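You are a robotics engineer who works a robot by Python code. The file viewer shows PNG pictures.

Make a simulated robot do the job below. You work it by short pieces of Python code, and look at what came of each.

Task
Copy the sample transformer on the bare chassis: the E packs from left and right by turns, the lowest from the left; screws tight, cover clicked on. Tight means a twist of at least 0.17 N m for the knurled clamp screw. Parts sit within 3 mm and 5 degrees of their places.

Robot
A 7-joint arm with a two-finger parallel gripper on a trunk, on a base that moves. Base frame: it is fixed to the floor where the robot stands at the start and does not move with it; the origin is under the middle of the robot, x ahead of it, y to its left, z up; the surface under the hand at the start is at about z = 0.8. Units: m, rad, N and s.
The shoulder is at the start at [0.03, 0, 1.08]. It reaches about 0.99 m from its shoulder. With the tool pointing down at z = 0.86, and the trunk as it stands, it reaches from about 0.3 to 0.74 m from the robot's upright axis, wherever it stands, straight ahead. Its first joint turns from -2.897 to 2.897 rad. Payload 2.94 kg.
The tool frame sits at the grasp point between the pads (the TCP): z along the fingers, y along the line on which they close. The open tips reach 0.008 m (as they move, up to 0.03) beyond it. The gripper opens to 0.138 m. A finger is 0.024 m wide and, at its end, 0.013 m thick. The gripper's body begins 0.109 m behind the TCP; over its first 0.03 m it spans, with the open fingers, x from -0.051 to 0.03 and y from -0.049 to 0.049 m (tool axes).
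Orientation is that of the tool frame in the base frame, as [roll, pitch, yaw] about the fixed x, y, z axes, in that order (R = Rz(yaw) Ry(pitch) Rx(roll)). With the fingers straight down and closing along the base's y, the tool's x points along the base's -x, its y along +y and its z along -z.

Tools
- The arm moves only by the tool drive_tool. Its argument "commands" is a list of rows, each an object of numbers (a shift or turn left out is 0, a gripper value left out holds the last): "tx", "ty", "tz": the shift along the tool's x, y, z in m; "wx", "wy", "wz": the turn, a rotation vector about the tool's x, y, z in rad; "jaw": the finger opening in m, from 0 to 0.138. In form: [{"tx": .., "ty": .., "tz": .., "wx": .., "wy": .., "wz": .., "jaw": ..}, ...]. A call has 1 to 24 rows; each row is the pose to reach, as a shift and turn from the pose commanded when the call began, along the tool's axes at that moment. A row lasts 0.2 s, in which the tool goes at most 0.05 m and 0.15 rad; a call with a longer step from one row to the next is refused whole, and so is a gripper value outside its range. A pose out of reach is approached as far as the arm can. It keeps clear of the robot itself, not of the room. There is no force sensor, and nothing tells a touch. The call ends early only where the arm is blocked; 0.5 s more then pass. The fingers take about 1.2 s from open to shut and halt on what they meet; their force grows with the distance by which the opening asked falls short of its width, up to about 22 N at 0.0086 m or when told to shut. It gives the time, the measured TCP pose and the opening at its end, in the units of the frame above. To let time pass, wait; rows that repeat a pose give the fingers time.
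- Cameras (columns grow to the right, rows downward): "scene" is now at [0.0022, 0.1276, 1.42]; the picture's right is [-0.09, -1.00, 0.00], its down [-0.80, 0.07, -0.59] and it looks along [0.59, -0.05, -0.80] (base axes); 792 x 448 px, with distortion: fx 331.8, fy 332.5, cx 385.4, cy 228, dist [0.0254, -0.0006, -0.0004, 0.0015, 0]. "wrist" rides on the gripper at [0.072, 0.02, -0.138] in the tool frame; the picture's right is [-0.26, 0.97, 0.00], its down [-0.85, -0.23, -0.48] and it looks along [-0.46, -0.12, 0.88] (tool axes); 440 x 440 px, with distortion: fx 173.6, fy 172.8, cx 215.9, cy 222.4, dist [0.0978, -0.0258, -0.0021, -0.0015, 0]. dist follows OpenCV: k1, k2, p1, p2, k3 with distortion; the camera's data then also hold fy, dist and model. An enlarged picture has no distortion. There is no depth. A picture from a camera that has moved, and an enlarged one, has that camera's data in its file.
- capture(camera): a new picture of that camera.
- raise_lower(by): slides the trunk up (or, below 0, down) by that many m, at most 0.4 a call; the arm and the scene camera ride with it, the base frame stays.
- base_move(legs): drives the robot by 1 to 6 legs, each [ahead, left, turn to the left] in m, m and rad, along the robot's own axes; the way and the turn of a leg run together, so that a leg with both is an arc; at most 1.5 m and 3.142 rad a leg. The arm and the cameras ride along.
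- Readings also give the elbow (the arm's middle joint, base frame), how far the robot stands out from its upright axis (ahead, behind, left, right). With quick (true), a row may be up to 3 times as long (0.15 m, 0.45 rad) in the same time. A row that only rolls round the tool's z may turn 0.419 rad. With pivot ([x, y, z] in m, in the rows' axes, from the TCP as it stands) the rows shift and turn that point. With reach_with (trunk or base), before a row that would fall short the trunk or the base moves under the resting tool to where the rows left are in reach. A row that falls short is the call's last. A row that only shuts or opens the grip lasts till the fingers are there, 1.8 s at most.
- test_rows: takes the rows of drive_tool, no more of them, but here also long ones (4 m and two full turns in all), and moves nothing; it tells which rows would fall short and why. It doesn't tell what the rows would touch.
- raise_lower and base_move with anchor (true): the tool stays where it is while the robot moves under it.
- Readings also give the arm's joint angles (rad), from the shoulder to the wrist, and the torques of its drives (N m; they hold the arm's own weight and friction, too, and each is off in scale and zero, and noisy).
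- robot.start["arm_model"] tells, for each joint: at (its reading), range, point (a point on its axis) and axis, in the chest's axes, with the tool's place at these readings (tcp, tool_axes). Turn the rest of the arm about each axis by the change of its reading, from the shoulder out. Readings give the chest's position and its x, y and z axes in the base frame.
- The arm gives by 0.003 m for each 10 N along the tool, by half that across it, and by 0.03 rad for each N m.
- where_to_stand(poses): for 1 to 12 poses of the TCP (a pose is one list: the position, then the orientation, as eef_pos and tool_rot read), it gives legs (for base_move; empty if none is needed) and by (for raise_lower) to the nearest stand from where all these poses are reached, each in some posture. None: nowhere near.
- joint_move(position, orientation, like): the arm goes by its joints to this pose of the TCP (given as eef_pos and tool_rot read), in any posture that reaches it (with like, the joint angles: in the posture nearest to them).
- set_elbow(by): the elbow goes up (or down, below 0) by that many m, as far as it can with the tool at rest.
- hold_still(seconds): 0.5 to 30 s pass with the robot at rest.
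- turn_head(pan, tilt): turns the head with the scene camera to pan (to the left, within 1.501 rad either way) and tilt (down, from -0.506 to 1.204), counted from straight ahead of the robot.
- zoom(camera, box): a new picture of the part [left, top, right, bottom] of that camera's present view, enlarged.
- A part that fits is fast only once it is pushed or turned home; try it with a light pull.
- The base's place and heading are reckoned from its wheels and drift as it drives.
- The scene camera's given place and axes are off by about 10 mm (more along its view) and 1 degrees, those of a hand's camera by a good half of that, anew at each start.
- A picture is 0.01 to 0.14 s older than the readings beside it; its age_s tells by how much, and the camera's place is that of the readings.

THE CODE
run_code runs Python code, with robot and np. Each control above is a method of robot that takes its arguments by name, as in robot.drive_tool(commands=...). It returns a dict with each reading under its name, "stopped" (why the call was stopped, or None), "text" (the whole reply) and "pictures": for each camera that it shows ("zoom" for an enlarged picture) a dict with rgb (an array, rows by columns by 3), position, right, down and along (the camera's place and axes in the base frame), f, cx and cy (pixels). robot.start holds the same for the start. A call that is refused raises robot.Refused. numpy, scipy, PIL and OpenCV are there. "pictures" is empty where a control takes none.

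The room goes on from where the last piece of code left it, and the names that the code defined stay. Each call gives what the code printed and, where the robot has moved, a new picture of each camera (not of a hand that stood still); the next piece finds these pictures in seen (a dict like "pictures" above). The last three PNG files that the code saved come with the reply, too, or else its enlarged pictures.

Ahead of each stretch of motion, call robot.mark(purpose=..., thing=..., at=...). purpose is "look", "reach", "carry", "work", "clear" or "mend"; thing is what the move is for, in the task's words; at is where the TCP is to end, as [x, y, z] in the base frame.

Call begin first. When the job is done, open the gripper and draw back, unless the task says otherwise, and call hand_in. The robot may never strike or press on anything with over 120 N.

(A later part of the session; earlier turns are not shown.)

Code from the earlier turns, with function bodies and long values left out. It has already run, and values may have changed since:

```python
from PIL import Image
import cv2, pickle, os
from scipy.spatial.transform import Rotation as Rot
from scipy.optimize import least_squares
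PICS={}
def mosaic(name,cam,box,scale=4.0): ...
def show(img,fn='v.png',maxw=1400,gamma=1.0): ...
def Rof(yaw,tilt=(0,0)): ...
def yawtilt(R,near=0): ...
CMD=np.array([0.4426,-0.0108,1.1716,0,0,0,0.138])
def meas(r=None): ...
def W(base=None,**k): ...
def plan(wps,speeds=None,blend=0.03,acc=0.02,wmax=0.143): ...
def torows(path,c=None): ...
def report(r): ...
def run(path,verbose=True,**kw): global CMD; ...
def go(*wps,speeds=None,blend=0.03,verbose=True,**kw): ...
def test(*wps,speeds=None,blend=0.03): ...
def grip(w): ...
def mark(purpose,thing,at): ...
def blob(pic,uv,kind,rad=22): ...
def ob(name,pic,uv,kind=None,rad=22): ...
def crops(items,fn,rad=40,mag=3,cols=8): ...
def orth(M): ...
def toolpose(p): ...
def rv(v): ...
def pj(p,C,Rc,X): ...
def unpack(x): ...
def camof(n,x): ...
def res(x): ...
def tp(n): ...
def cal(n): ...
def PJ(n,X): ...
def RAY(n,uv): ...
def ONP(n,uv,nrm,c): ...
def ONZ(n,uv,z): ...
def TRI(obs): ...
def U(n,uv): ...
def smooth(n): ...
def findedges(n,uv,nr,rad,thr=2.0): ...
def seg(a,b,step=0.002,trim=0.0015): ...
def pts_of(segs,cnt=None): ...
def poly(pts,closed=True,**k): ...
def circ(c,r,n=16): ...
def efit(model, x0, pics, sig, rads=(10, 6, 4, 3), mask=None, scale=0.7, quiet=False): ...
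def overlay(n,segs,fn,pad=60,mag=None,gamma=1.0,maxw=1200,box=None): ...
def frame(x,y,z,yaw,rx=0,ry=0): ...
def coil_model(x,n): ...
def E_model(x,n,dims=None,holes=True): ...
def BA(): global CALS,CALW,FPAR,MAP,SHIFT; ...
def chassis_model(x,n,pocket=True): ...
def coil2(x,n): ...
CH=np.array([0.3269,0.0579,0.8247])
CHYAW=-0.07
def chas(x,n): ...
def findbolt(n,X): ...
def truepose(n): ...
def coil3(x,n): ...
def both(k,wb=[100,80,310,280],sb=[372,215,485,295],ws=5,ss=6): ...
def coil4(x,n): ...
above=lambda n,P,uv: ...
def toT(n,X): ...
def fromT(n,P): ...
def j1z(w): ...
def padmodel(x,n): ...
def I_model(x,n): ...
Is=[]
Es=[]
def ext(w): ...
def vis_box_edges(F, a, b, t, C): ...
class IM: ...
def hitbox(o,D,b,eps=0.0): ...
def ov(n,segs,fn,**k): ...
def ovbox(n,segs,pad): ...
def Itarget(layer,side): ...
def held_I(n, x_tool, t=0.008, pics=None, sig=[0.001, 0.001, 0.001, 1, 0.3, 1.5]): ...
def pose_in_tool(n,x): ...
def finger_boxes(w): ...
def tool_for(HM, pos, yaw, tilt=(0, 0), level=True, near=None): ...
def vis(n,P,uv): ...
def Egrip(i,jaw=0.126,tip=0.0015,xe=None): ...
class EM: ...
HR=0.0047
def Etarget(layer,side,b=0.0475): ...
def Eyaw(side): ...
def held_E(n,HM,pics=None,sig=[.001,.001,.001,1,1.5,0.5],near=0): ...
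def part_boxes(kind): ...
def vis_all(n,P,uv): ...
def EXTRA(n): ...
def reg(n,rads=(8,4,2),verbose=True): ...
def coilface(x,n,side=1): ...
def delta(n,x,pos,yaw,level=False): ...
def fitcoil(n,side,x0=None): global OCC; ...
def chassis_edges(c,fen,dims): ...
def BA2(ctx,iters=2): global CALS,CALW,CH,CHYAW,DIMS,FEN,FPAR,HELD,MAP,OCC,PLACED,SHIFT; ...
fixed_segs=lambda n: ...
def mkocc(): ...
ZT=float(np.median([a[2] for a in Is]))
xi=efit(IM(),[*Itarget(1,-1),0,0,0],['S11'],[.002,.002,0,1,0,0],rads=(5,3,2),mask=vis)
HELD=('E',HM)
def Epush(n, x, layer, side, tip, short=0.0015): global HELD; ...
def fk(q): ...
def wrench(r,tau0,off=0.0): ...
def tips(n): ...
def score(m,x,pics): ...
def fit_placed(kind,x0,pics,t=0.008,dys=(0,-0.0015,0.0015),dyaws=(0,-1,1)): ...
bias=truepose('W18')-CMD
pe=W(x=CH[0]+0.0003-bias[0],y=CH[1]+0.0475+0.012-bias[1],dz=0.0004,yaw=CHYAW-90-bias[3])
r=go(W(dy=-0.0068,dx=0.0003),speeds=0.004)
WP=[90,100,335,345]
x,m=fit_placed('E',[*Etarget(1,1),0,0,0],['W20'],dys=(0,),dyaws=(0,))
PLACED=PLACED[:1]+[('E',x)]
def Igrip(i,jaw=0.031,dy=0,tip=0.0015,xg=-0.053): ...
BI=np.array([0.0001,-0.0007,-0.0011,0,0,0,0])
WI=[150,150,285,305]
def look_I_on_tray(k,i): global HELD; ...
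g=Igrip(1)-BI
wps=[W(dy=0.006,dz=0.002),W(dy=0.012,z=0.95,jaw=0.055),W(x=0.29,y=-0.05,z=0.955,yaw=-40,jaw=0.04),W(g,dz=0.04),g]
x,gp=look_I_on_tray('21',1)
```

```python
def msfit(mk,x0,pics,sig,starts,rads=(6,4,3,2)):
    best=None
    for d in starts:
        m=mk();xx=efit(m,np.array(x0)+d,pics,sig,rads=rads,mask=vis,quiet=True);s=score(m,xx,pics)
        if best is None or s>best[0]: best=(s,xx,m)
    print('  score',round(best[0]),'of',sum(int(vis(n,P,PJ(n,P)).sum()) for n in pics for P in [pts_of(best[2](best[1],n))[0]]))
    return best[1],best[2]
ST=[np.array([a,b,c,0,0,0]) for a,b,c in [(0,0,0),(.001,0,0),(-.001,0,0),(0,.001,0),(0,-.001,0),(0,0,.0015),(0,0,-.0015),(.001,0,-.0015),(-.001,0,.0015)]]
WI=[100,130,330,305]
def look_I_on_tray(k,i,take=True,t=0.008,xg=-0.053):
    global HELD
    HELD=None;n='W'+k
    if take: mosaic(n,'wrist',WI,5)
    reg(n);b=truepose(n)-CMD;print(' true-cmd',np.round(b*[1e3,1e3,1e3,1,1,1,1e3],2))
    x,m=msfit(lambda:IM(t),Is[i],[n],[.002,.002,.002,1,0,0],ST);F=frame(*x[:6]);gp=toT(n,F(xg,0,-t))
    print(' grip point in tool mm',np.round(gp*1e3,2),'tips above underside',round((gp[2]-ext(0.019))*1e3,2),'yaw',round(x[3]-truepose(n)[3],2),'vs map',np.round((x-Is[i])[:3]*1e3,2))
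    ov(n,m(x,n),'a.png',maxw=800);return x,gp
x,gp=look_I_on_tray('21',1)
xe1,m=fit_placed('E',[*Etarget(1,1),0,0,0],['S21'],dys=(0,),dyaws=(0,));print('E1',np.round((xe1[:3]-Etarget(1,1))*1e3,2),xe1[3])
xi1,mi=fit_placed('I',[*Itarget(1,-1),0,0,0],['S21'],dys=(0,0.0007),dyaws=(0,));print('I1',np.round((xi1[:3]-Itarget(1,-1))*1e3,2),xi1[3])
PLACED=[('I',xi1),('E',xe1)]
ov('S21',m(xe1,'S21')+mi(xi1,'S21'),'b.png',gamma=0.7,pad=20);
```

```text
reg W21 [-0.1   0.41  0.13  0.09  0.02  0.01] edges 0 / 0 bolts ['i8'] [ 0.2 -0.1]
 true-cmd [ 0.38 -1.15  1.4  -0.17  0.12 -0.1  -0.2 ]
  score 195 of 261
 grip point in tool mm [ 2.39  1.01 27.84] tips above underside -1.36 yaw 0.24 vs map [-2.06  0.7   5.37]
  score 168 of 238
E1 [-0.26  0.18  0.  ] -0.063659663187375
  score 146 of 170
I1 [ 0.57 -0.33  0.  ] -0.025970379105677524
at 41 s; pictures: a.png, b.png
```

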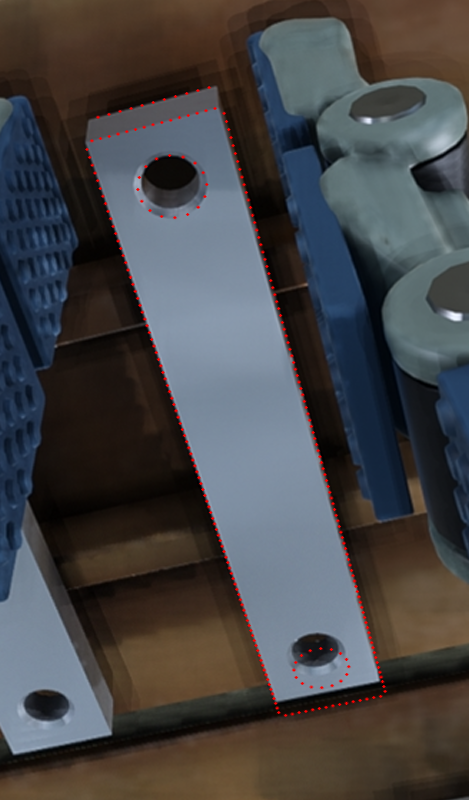

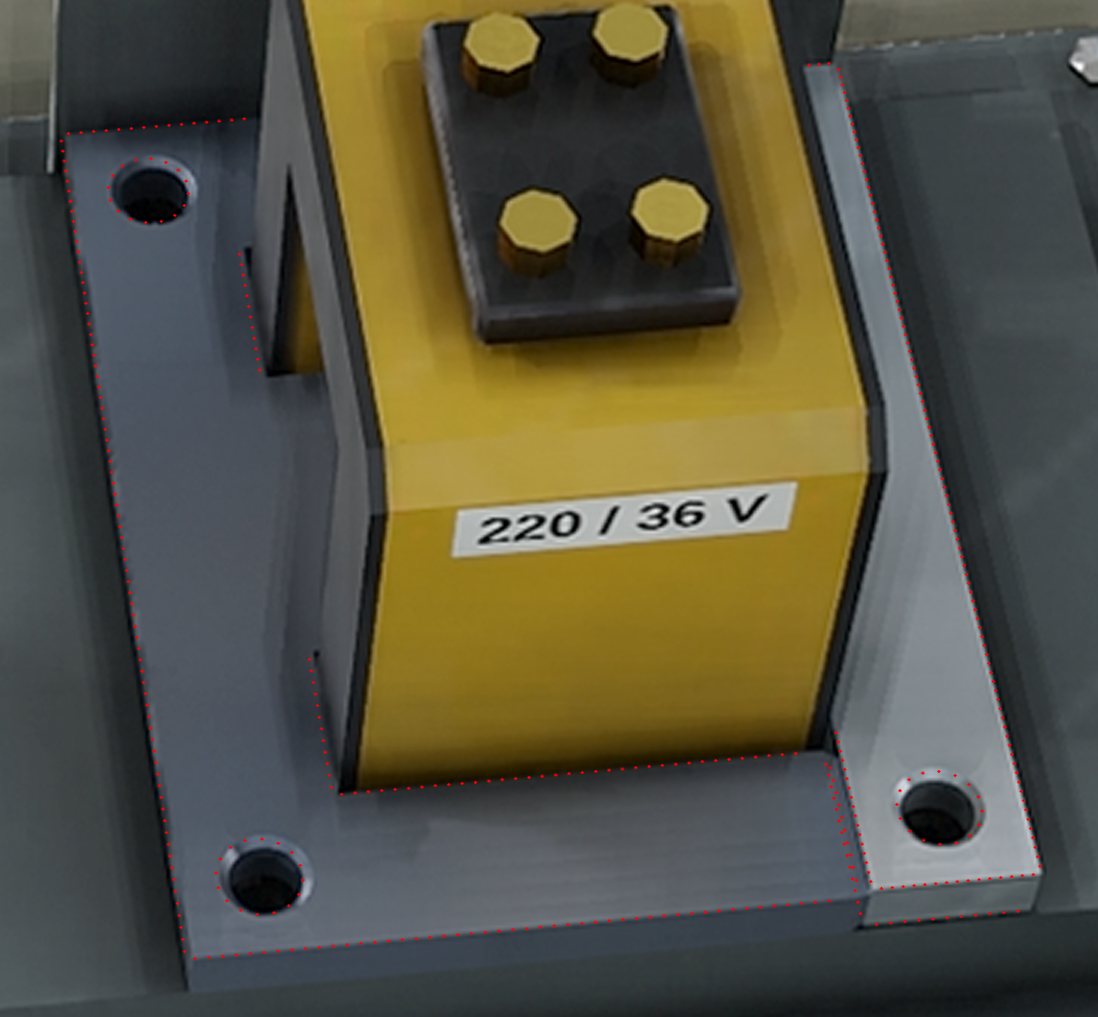

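```python
n='W21'
ims=[]
for dz in(-0.002,0,0.002):
    m=IM();x=efit(m,Is[1]+[0,0,dz,0,0,0],[n],[.002,.002,0,1,0,0],rads=(8,5,3,2),mask=vis);print(dz,np.round((x-Is[1])[:3]*1e3,2),x[3],score(m,x,[n]),toT(n,frame(*x)(-0.053,0,-0.008)))
    ims.append(ov(n,m(x,n),None,mag=1.6,pad=25))
h=min(i.shape[0] for i in ims);Image.fromarray(np.hstack([i[:h] for i in ims])).save('a.png')
```

```text
fit [('W21', 149, 132, 0.12)]
-0.002 [ 0.81 -0.61 -2.  ] 0.07761200205604325 121.32642467825647 [-0.0005 -0.0003  0.0352]
  fit [('W21', 203, 141, 0.3)]
0 [ 0.06 -0.21  0.  ] 0.1010856556461114 124.89068446634775 [0.0003 0.     0.0332]
  fit [('W21', 254, 184, 0.43)]
0.002 [-0.72  0.2   2.  ] 0.05960726989995829 148.29522923185021 [0.0011 0.0005 0.0312]
at 41 s; pictures: a.png
```

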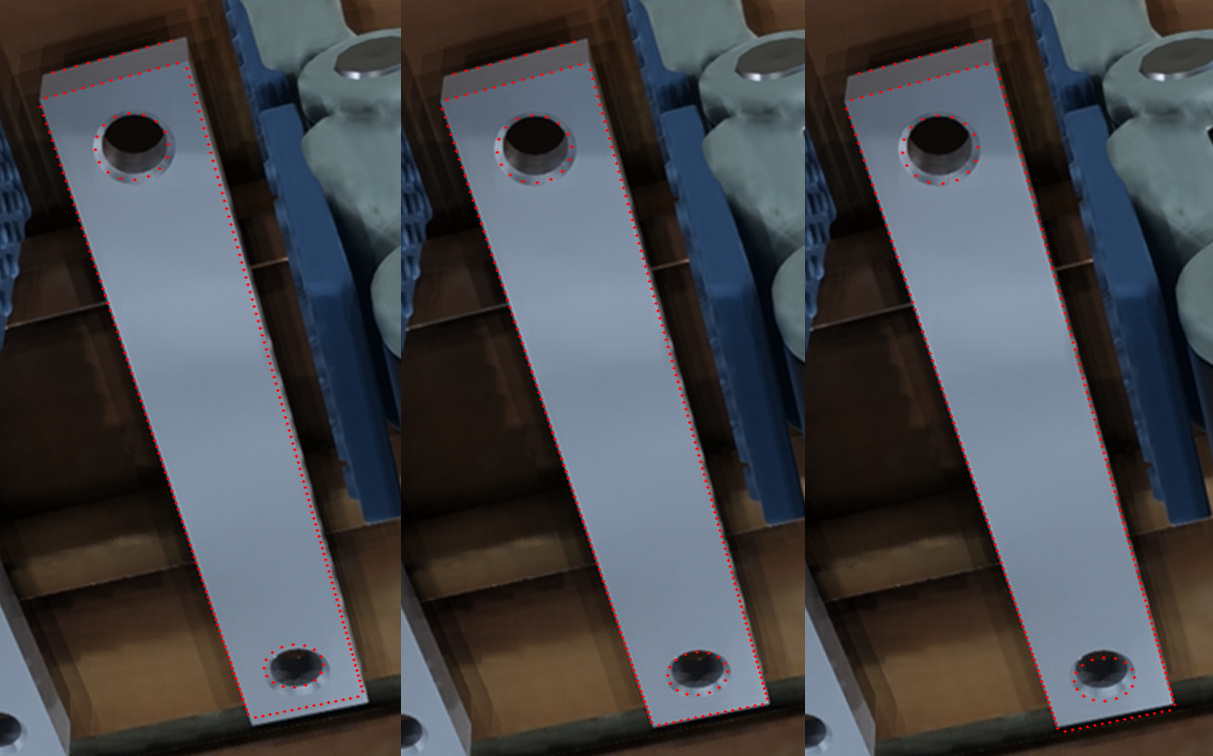

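```python
def efit(model,x0,pics,sig,rads=(10,6,4,3),mask=None,scale=0.7,quiet=False):
    x0=np.array(x0,float);sig=np.array(sig,float);fr=sig>0;x=x0.copy()
    for rad in rads:
        data=[]
        for n in pics:
            P,T,cn=pts_of(model(x,n));uv=PJ(n,P);t=PJ(n,P+T*1e-4)-uv;t/=np.linalg.norm(t,axis=1)[:,None];nr=np.stack([-t[:,1],t[:,0]],1)
            off,ok=findedges(n,uv,nr,rad)
            if mask: ok&=mask(n,P,uv)
            wt=np.concatenate([np.full(c,min(1,np.sqrt(15/c))) for c in cn])
            data.append((n,cn,uv+off[:,None]*nr,nr,ok,wt,cal(n)))
        c=max(scale,rad/4)
        def rs(y,split=False):
            xx=x0.copy();xx[fr]=x0[fr]+y*sig[fr];o=[]
            for n,cn,tg,nr,ok,wt,cm in data:
                P,_,_=pts_of(model(xx,n),cn);a=(((pj(PICS[n],*cm,P)-tg)*nr).sum(1))[ok]
                o.append(a if split else np.sign(a)*np.sqrt(np.log1p((a/c)**2))*wt[ok])
            return o if split else np.concatenate(o+[y])
        so=least_squares(rs,(x[fr]-x0[fr])/sig[fr],max_nfev=15);x=x0.copy();x[fr]=x0[fr]+so.x*sig[fr]
    o=rs(so.x,True)
    if not quiet: print('  fit',[(n,len(a),int((np.abs(a)<1).sum()),round(float(np.median(np.abs(a))),2) if len(a) else None) for n,a in zip(pics,o)])
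    return x
class IM:
    def __init__(s,t=0.008,holes=True): s.t=t;s.cache={};s.holes=holes
    def __call__(s,x,n):
        F=frame(*x[:6]);a,b=0.0570,0.0095
        if n not in s.cache:
            C=cal(n)[0];o=F(0,0,0);k=[]
            for (p,q,nn) in [((a,b),(a,-b),(1,0)),((-a,b),(-a,-b),(-1,0)),((a,b),(-a,b),(0,1)),((a,-b),(-a,-b),(0,-1))]:
                N=F(*nn,0)-o;m=(F(*p,0)+F(*q,0))/2;c=(C-m)@N/np.linalg.norm(C-m);st=0.0008 if nn[0] else 0.0015
                if c>0.15 or c<=0: k.append((p,q,0,st))
                if c>0: k.append((p,q,-s.t,st))
            s.cache[n]=k
        out=[seg(F(*p,z),F(*q,z),step=st,trim=0.001) for p,q,z,st in s.cache[n]]
        if s.holes:
            for g in(1,-1): out+=circ(F(g*0.0475,0,0),HR)
        return out
HR=0.0048
def look_I_on_tray(k,i,take=True,t=0.008,xg=-0.053,x0=None):
    global HELD
    HELD=None;n='W'+k
    if take: mosaic(n,'wrist',WI,5)
    reg(n);b=truepose(n)-CMD;print(' true-cmd',np.round(b*[1e3,1e3,1e3,1,1,1,1e3],2))
    m=IM(t);x=efit(m,Is[i] if x0 is None else x0,[n],[.0012,.0012,.0007,1,0,0],rads=(9,5,3,2),mask=vis);F=frame(*x[:6]);gp=toT(n,F(xg,0,-t))
    print(' grip point in tool mm',np.round(gp*1e3,2),'tips above underside',round((gp[2]-ext(0.019 if xg else 0.1145))*1e3,2),'yaw',round(x[3]-truepose(n)[3],2),'vs map',np.round((x-Is[i])[:3]*1e3,2))
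    ov(n,m(x,n),'a.png',maxw=800);return x,gp
x,gp=look_I_on_tray('21',1,take=False)
go(W(dz=-0.0024,jaw=0.025))
grip(0.005)
x,gp=look_I_on_tray('22',1)
```

```text
reg W21 [-0.1   0.41  0.13  0.09  0.02  0.01] edges 0 / 0 bolts ['i8'] [ 0.2 -0.1]
 true-cmd [ 0.38 -1.15  1.4  -0.17  0.12 -0.1  -0.2 ]
  fit [('W21', 245, 227, 0.23)]
 grip point in tool mm [ 0.54  0.07 32.66] tips above underside 3.46 yaw 0.34 vs map [-0.21 -0.14  0.56]
t 41.5 meas [ 0.2256 -0.2487  0.8469 -0.1484  0.1483 -0.115   0.025 ] err mm/deg [ 0.69 -2.08  0.43 -0.12  0.15 -0.11  0.  ] stopped None
  q [0.199, 0.517, -0.784, 2.201, 0.616, 0.653, -1.422] tau [-0.35, -11.77, -2.89, -5.2, 0.1, 0.02, 0.02] chest [-0.049, 0.0429, 1.079]
t 42.1 meas [ 0.2255 -0.2486  0.8468 -0.1484  0.1483 -0.115   0.0191] err mm/deg [ 0.59 -1.98  0.33 -0.12  0.15 -0.11 14.1 ] stopped None
  q [0.201, 0.517, -0.784, 2.201, 0.616, 0.653, -1.424] tau [-0.37, -12.26, -2.97, -5.34, 0.09, -0.02, 0.04] chest [-0.049, 0.0429, 1.079]
 reg W22 [0.07 0.54 0.15 0.1  0.02 0.03] edges 0 / 0 bolts ['i3', 'i5', 'i8'] [ 0.4 -0.1 -0.3  0.1  0.3  0.1]
 true-cmd [ 0.36 -0.89  1.33 -0.16  0.1  -0.11 14.1 ]
  fit [('W22', 136, 121, 0.18)]
 grip point in tool mm [ 0.35 -0.18 30.7 ] tips above underside 1.51 yaw 0.38 vs map [-0.04 -0.12  0.04]
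at 42 s; pictures: scene, wrist, a.png
```

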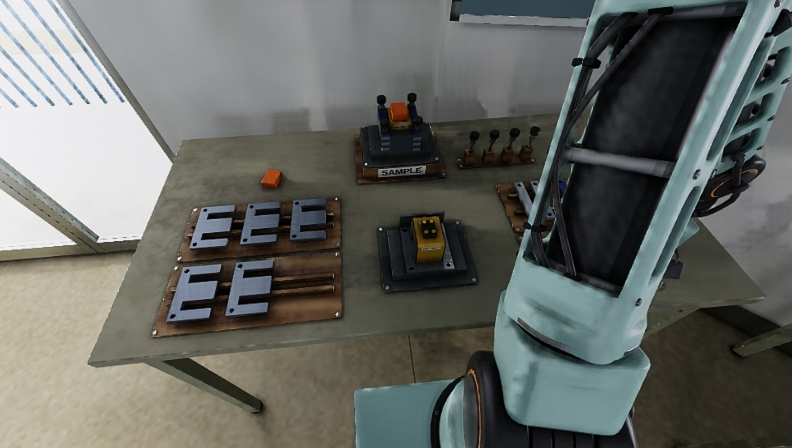

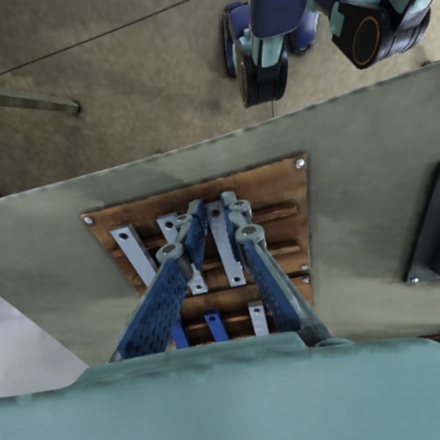

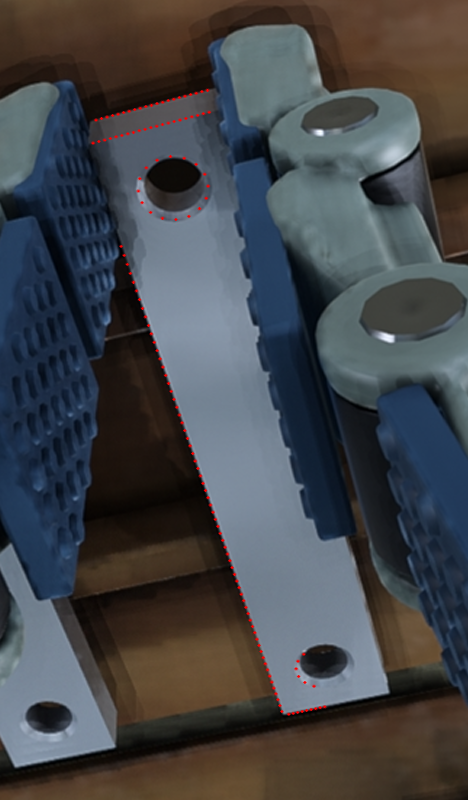

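```python
HM=pose_in_tool('W22',x);HELD=('I',HM)
WIP=[95,130,350,320]
def carry_I(layer,side):
    t1=tool_for(HM,Itarget(layer,side),CHYAW,level=False);hv=W(t1,dx=-0.003,dy=side*0.004,dz=0.005)
    mark('carry','I bar %d'%layer,t1)
    if side>0:
        wps=[W(dz=0.03),W(hv,dx=-0.006,y=-0.05,z=0.955),W(hv,dx=-0.005,dy=0.014,z=0.957),W(hv,dx=-0.002,dy=0.006,dz=0.025),hv];sp=[0.02,0.047,0.04,0.03,0.015];bl=[0.015,0.05,0.02,0.012]
    else:
        wps=[W(dz=0.03),W(hv,y=-0.05,dx=-0.005,z=max(0.885,hv[2]+0.015)),hv];sp=[0.02,0.047,0.022];bl=[0.015,0.05]
    go(*wps,speeds=sp,blend=bl)
def look_I_held(k,layer,side,t=0.008,tgt=None,scene=False):
    global HM,HELD
    both(k,wb=WIP,ws=5,sb=[372,205,485,295] if scene else None);n='W'+k
    x,m=held_I(n,HM,t=t,pics=[n]+(['S'+k] if scene else []),sig=[.0007,.0005,.0007,0.7,0.2,0.7]);tg=Itarget(layer,side) if tgt is None else tgt
    print(' off',np.round((x[:3]-tg)*1e3,2),'yaw',round(x[3]-CHYAW,2),'tilt',np.round(x[4:6],2))
    HM=pose_in_tool(n,x);HELD=('I',HM)
    c=overlay(n,m(x,n),None,gamma=0.7,box=(0,0,*PICS[n]['rgb'].shape[1::-1]))
    P,_,_=pts_of(fixed_segs(n));uv=PJ(n,P);ok=vis_all(n,P,uv)
    c=ov(n,m(x,n),None,gamma=0.7,pad=2000,maxw=1300);mg=c.shape[1]/PICS[n]['rgb'].shape[1]
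    for q in uv[ok]*mg: cv2.circle(c,(int(q[0]*8),int(q[1]*8)),7,(0,255,0),-1,cv2.LINE_AA,3)
    Image.fromarray(c).save('a.png');return x
carry_I(2,1)
x=look_I_held('23',2,1)
```

```text
t 45.6 meas [ 0.2713  0.0996  0.8706 -0.4923  0.0344  0.057   0.0191] err mm/deg [-1.26 -0.24  1.76 -0.08  0.03  0.06 14.1 ] stopped None
  q [-0.819, 0.208, -0.667, 2.456, 0.253, 0.536, -0.049] tau [-0.91, -8.55, -1.25, -5.48, -0.01, 0.0, 0.09] chest [-0.0491, 0.0429, 1.079]
 reg W23 [ 0.31 -0.33 -0.53 -0.19  0.43 -0.34] edges 78 / 102 bolts ['cNL', 'cNR', 'eFR2', 'eNR'] [ 0.8 -0.  -0.4 -0.   0.3  0.4 -0.4 -0.2]
 true-cmd [-0.44  0.05  2.15 -0.1   0.01  0.07 14.1 ]
  fit [('W23', 139, 116, 0.22)]
 off [-3.62  3.86  7.28] yaw 0.01 tilt [-0.03  0.36]
at 46 s; pictures: scene, wrist, a.png
```

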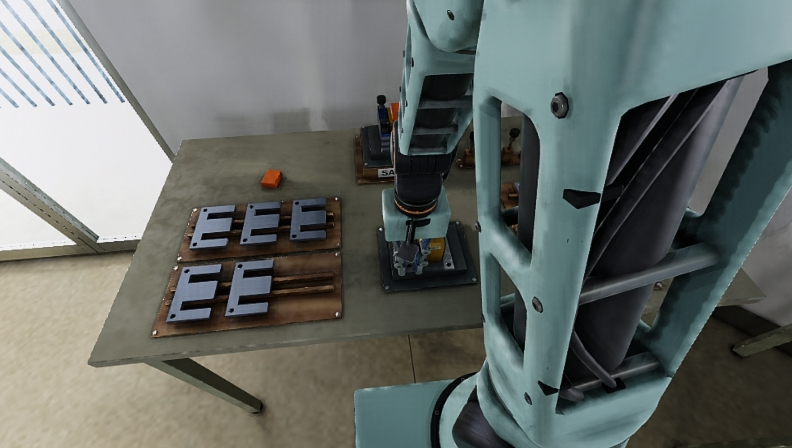

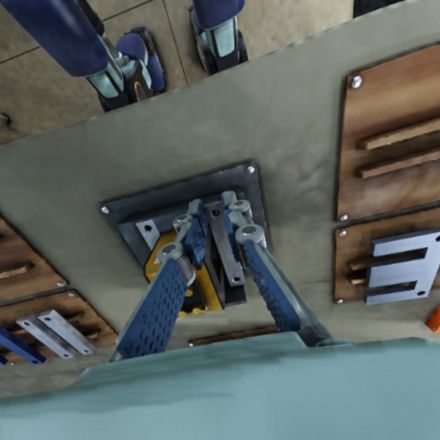

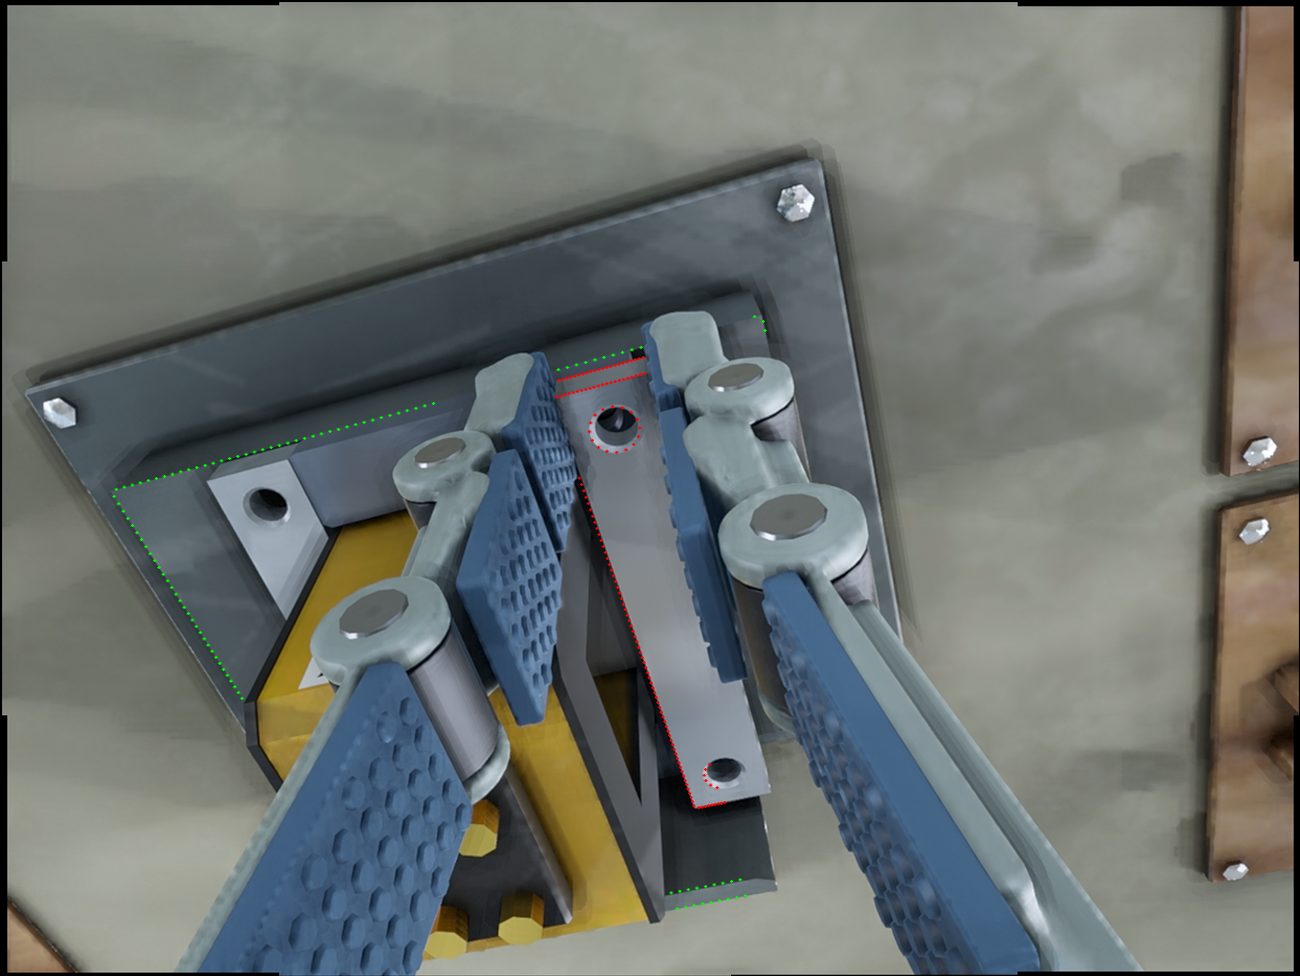

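```python
def set_I(k,x,layer,side,tgt=None,inw=0.0003):
    tg=Itarget(layer,side) if tgt is None else tgt
    d=delta('W'+k,x,tg+[0.0,-side*inw,0.0],CHYAW)
    go(W(CMD+d,dz=0.002),CMD+d,speeds=[0.006,0.003],blend=0.001)
set_I('23',x,2,1)
x=look_I_held('24',2,1)
```

```text
t 46.7 meas [ 0.2763  0.0952  0.8627 -0.4923  0.0912 -0.0008  0.0191] err mm/deg [ 0.15 -0.5   1.2  -0.06  0.09 -0.   14.1 ] stopped None
  q [-0.78, 0.239, -0.648, 2.45, 0.293, 0.518, -0.103] tau [-0.06, -7.26, -1.07, -5.44, 0.14, -0.13, 0.03] chest [-0.0492, 0.043, 1.079]
 reg W24 [ 0.28 -0.16  0.58 -0.44  0.35 -0.08] edges 78 / 102 bolts ['cNL'] [ 1.1 -0.7]
 true-cmd [ 0.15  0.43  2.37 -0.06  0.06  0.02 14.1 ]
  fit [('W24', 138, 111, 0.21)]
 off [0.45 0.15 0.54] yaw -0.02 tilt [0.07 0.31]
at 47 s; pictures: scene, wrist, a.png
```

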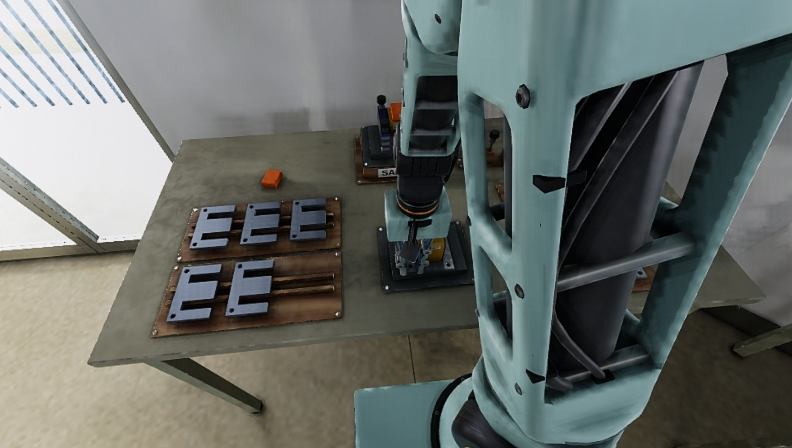

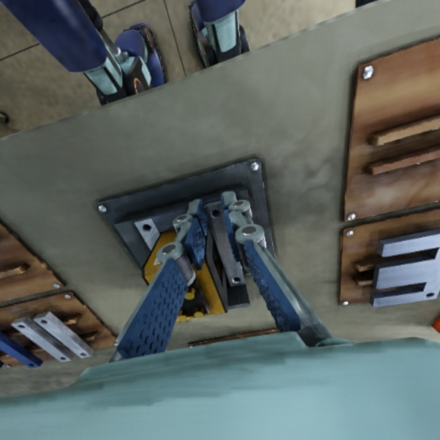

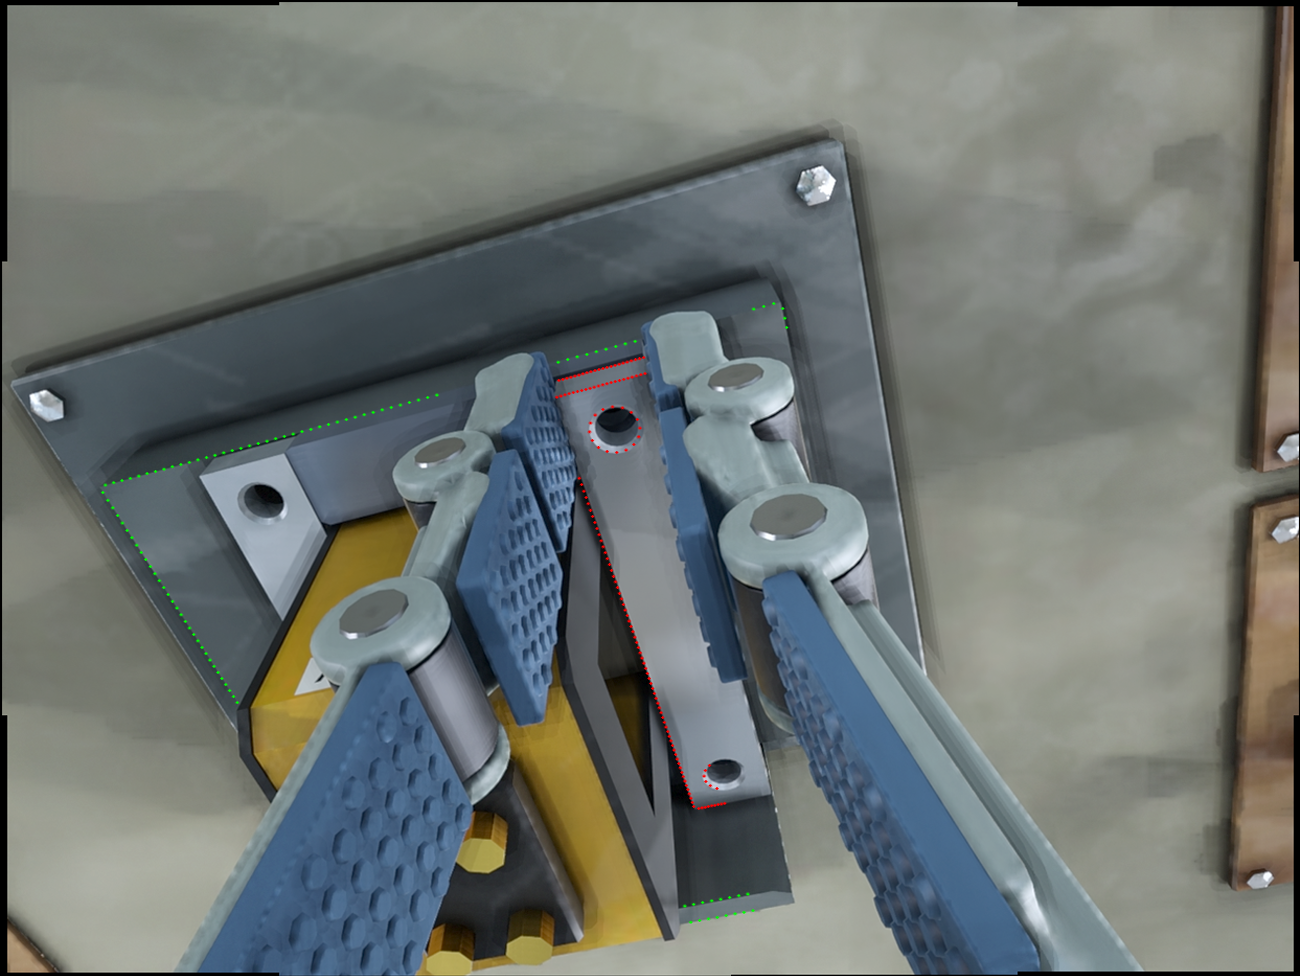

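```python
PLACED.append(('I',np.array([x[0],x[1],Itarget(2,1)[2],x[3],0,0])))
DE=0.009
def Egrip(i,jaw=0.126,tip=-0.001):
    xe=Es[i];F=frame(*xe[:4]);p=F(0,-DE,0);return W(p=[p[0],p[1],ZT-0.008+tip+ext(0.1145)],yaw=-90+xe[3],tx=0,ty=0,jaw=jaw)
BE=np.array([0.0005,-0.0008,0.0003,0,0,0,0])
def I_to_E(i,layer,side):
    global HELD
    g=Egrip(i)-BE;up=W(dx=-0.005,dz=0.028,jaw=0.028)
    if side<0: wps=[up,W(up,x=0.272,y=0.15,z=max(0.93,up[2]+0.02),yaw=-15,jaw=0.05),W(g,dz=0.055),g]
    else: wps=[up,W(up,x=0.278,y=0.18,z=max(0.92,up[2]+0.02),yaw=-15,jaw=0.05),W(g,dz=0.055),g]
    mark('clear','I bar %d'%layer,up);run([W(jaw=0.028)],verbose=False);HELD=None
    mark('reach','E pack %d'%layer,g)
    go(*wps,speeds=[0.02,0.047,0.047,0.018],blend=[0.012,0.05,0.025])
def look_E_on_tray(k,i,x0=None):
    global HELD
    HELD=None;n='W'+k;mosaic(n,'wrist',[125,160,320,300],4.5);reg(n);print(' true-cmd',np.round((truepose(n)-CMD)*[1e3,1e3,1e3,1,1,1,1e3],2))
    m=EM();x=efit(m,Es[i] if x0 is None else x0,[n],[.0015,.0015,.001,1,0,0],rads=(9,5,3,2),mask=vis);F=frame(*x[:6]);gp=toT(n,F(0,0,-0.008))
    print(' back in tool mm',np.round(gp*1e3,2),'tips above underside',round((gp[2]-ext(0.1145))*1e3,2),'yaw',round(x[3]-90-truepose(n)[3],2),'vs map',np.round((x-Es[i])[:3]*1e3,2))
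    ov(n,m(x,n),'a.png',maxw=900);return x,gp
I_to_E(0,2,1)
x,gp=look_E_on_tray('25',0)
def look_stack(k,items):
    n='S'+k;mosaic(n,'scene',[372,205,485,295],6);reg(n);segs=[];out=[]
    for kind,layer,side in items:
        tg=Etarget(layer,side) if kind=='E' else Itarget(layer,side)
        xx,m=fit_placed(kind,[*tg,Eyaw(side) if kind=='E' else CHYAW,0,0],[n],dys=(0,),dyaws=(0,));print(' ',kind,layer,np.round((xx[:3]-tg)*1e3,2),round(xx[3],2));segs+=m(xx,n);out.append((kind,xx))
    ov(n,segs,'b.png',gamma=0.7,pad=90,maxw=1100);return out
look_stack('25',[('I',2,1)]);
```

```text
t 50.8 meas [  0.438    0.3352   0.8329 -90.2749  -0.0566   0.1488   0.1261] err mm/deg [ 0.18 -1.7  -0.8  -0.22 -0.06  0.15  0.1 ] stopped None
  q [-1.037, 0.86, -0.693, 1.599, 0.651, 0.927, 1.684] tau [-0.46, -19.43, -4.57, -6.31, 0.08, 0.08, 0.05] chest [-0.0489, 0.043, 1.0789]
 reg W25 [ 0.91 -0.35  0.71 -0.22  0.18  0.55] edges 0 / 0 bolts ['eFR', 'eFR2', 'eNR'] [ 0.8 -0.7  0.   0.5  0.   0.4]
 true-cmd [ 1.54 -0.78  0.4  -0.23 -0.05  0.14  0.1 ]
  fit [('W25', 482, 455, 0.14)]
 back in tool mm [ 9.2  -0.8  16.93] tips above underside -0.99 yaw 0.17 vs map [0.24 0.21 0.25]
 reg S25 [-0.1   0.04  0.1  -0.07  0.    0.18] edges 146 / 165 bolts ['cFR', 'cNR'] [-0.4  0.   0.1  0.1]
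  score 91 of 243
  I 2 [0.55 0.48 0.  ] -0.21
at 51 s; pictures: scene, wrist, a.png, b.png
```

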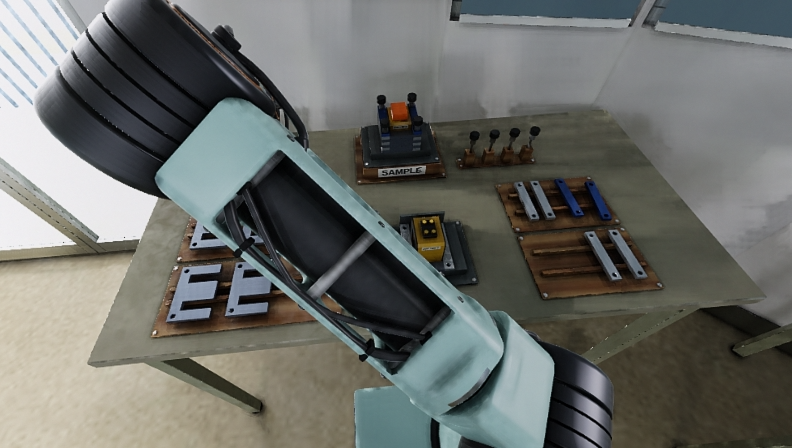

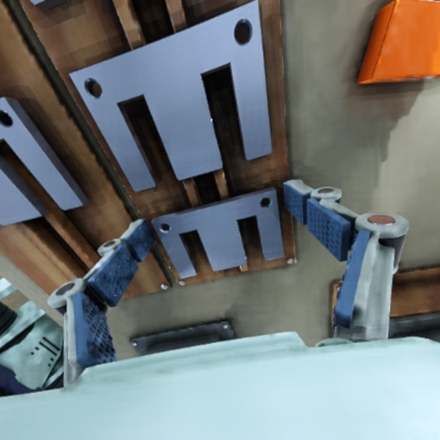

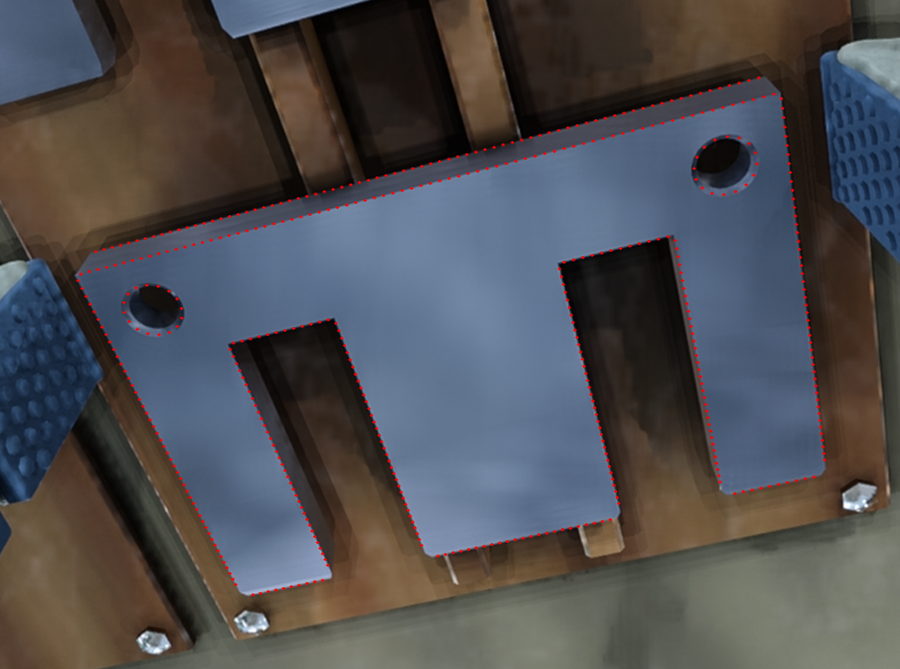

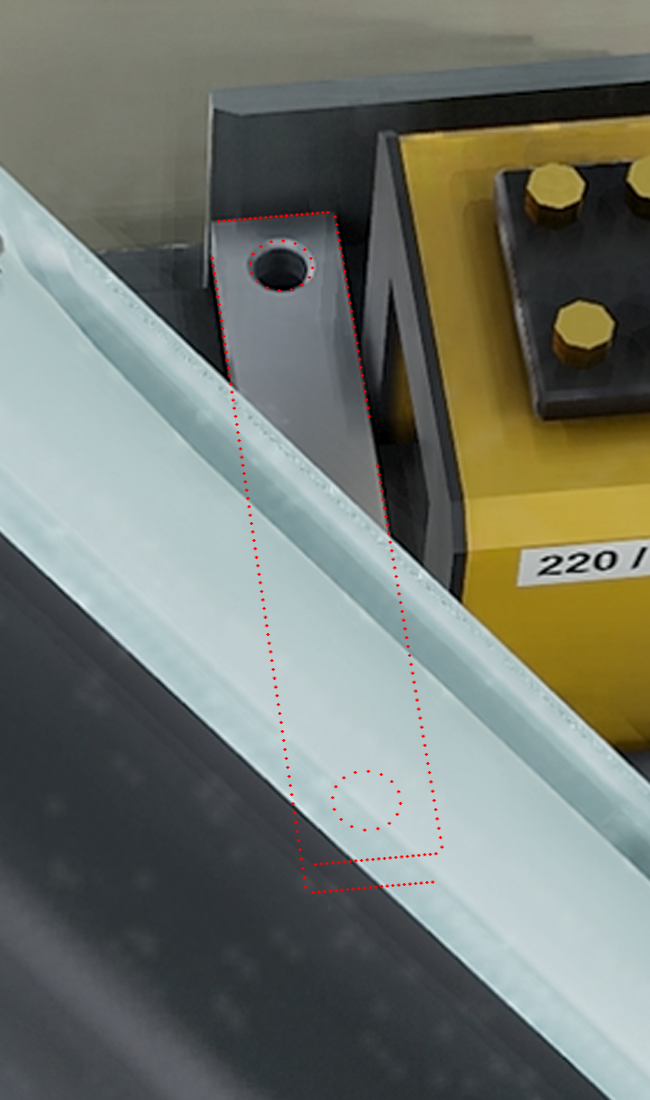

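```python
def grip_E(n,x):
    global HM,HELD
    run([W(jaw=0.095)]);HM=pose_in_tool(n,x);HM[1,3]=0;y,t=0,0
    HM[:3,:3]=np.array([[0,1,0],[1,0,0],[0,0,-1.]]);HELD=('E',HM)
def carry_E(layer,side,dry=False,bias=(0.0005,-0.0005,0.001)):
    hv=W(tool_for(HM,Etarget(layer,side,0.110)+[-0.002,0,0.005]-np.array(bias),Eyaw(side),level=False,near=-90*side))
    if side>0:
        wps=[W(dz=0.028),W(hv,y=max(hv[1]+0.06,0.22),z=max(hv[2]+0.02,CMD[2]+0.035)),W(hv,dy=0.024,dz=0.001),hv];sp=[0.02,0.047,0.025,0.015];bl=[0.015,0.03,0.01]
    else:
        wps=[W(dz=0.03,dyaw=3),W(hv,x=0.36,y=0.20,z=0.945,yaw=-30),W(hv,x=0.335,y=-0.07,z=0.95,yaw=75),W(hv,dy=-0.03,dz=0.002),hv];sp=[0.02,0.047,0.047,0.03,0.015];bl=[0.015,0.05,0.025,0.012]
    if dry: test(*wps,speeds=sp,blend=bl);return plan(wps,sp,bl)
    mark('carry','E pack %d'%layer,tool_for(HM,Etarget(layer,side,0.072),Eyaw(side),level=False,near=-90*side))
    go(*wps,speeds=sp,blend=bl)
def show_fit(n,segs,fn='a.png'):
    P,_,_=pts_of(fixed_segs(n));uv=PJ(n,P);ok=vis_all(n,P,uv)
    c=ov(n,segs,None,gamma=0.7,pad=2000,maxw=1300);mg=c.shape[1]/PICS[n]['rgb'].shape[1]
    for q in uv[ok]*mg:
        if abs(q).max()<5000: cv2.circle(c,(int(q[0]*8),int(q[1]*8)),7,(0,255,0),-1,cv2.LINE_AA,3)
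    Image.fromarray(c).save(fn)
def look_E_held(k,layer,side,box=[25,50,345,345],coil=True):
    global HM,HELD
    both(k,wb=box,ws=4.5,sb=None);n='W'+k
    x,m=held_E(n,HM,pics=[n],near=Eyaw(side));print(' off',np.round((x[:3]-Etarget(layer,side))*1e3,2),'yaw',round(x[3]-Eyaw(side),2),'tilt',np.round(x[4:6],2))
    HM=pose_in_tool(n,x);HELD=('E',HM)
    if coil: fitcoil(n,side)
    show_fit(n,m(x,n));return x
grip_E('W25',x)
p=carry_E(2,-1,dry=True);print(np.round(p[:,:4],3))
```

```text
t 51.6 meas [  0.4377   0.3353   0.8331 -90.2749  -0.0563   0.2061   0.1137] err mm/deg [-0.12 -1.6  -0.6  -0.22 -0.06  0.21 18.7 ] stopped None
  q [-1.037, 0.86, -0.693, 1.599, 0.651, 0.929, 1.684] tau [-0.64, -18.42, -4.86, -6.64, -0.04, 0.17, 0.13] chest [-0.049, 0.043, 1.0788]
27 rows: would fall short: row 23, 24 (row 23: joint 7 at its end (1 is at the shoulder); short by 0.001 m and 0.262 rad; another posture of the arm reaches the last pose; with reach_with the robot looks for a place from which the rows are in reach)
[[  0.438   0.337   0.844 -89.023]
 [  0.435   0.331   0.866 -84.838]
 [  0.424   0.313   0.878 -76.935]
 [  0.413   0.293   0.89  -68.928]
 [  0.402   0.274   0.901 -60.92 ]
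 [  0.391   0.255   0.912 -52.913]
 [  0.38    0.236   0.924 -44.905]
 [  0.371   0.216   0.933 -36.898]
 [  0.364   0.196   0.94  -28.891]
 [  0.359   0.176   0.944 -20.883]
 [  0.356   0.156   0.946 -12.876]
 [  0.354   0.135   0.946  -4.869]
 [  0.352   0.115   0.947   3.139]
 [  0.35    0.094   0.947  11.146]
 [  0.348   0.074   0.947  19.153]
 [  0.346   0.053   0.948  27.161]
 [  0.344   0.032   0.948  35.168]
 [  0.343   0.012   0.948  43.176]
 [  0.341  -0.009   0.949  51.183]
 [  0.339  -0.029   0.949  59.19 ]
 [  0.337  -0.05    0.949  67.198]
 [  0.334  -0.067   0.94   75.205]
 [  0.331  -0.071   0.912  81.114]
 [  0.328  -0.072   0.882  85.755]
 [  0.326  -0.068   0.857  89.724]
 [  0.326  -0.052   0.855  89.963]
 [  0.326  -0.043   0.854  89.963]]
at 52 s; pictures: scene, wrist
```

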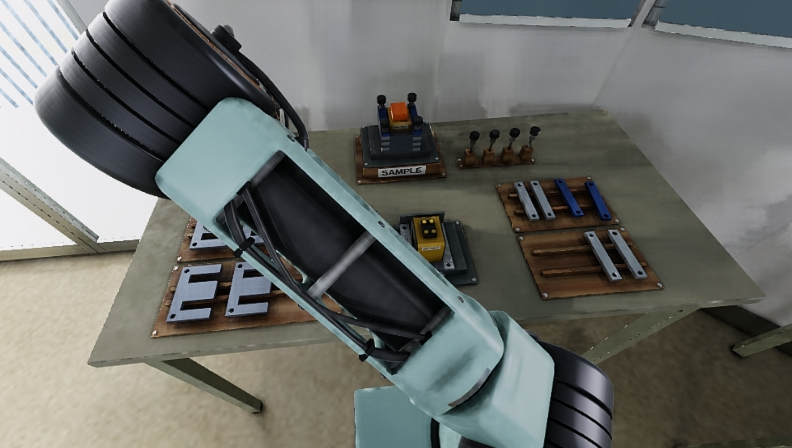

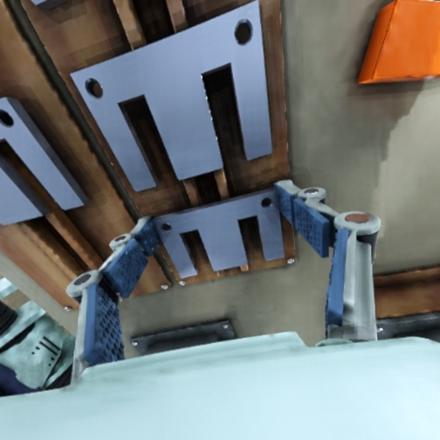

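```python
def torows(path,c=None):
    c=CMD if c is None else c
    R0=Rof(c[3],c[4:6]);rows=[];wp_=np.zeros(3)
    for v in path:
        t=R0.T@(v[:3]-c[:3]);w=Rot.from_matrix(R0.T@Rof(v[3],v[4:6])).as_rotvec();a=np.linalg.norm(w)
        if a>1e-6:
            w=min([w*(a+2*np.pi*k)/a for k in(-2,-1,0,1)],key=lambda u:np.linalg.norm(u-wp_))
        wp_=w
        rows.append(dict(tx=float(t[0]),ty=float(t[1]),tz=float(t[2]),wx=float(w[0]),wy=float(w[1]),wz=float(w[2]),jaw=float(np.clip(v[6],0,0.138))))
    return rows
p=carry_E(2,-1,dry=True)
idx=np.unique(np.linspace(0,len(p)-1,24).round().astype(int));txt=robot.test_rows(commands=torows(p[idx]))['text']
if 'every row' in txt:
    carry_E(2,-1);x=look_E_held('26',2,-1,box=[90,30,420,345])
```

```text
27 rows: every row is in reach
t 58.1 meas [ 0.3253 -0.0428  0.853  89.9883  0.0573 -0.1486  0.1137] err mm/deg [-0.42 -0.13 -0.97  0.03  0.06 -0.15 18.7 ] stopped None
  q [-0.18, 0.358, -0.475, 2.285, 0.309, 0.557, -2.105] tau [-0.2, -12.3, -1.24, -6.62, 0.18, 0.21, 0.02] chest [-0.05, 0.0446, 1.0793]
 reg W26 [-0.45 -0.56  0.57 -0.61 -0.28  0.24] edges 43 / 68 bolts ['cNL', 'i3', 'i5'] [-0.3 -0.  -0.2 -0.3 -0.3 -0.3]
 true-cmd [-0.66  0.14  0.67  0.01  0.05 -0.13 18.7 ]
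  fit [('W26', 453, 430, 0.13)]
 off [ -3.13 -61.56   4.36] yaw -0.12 tilt [0.04 0.08]
  fit [('W26', 104, 75, 0.3)]
 coil face centre [ -0.72 -27.71 -16.2 ] yaw 0.24
at 58 s; pictures: scene, wrist, a.png
```

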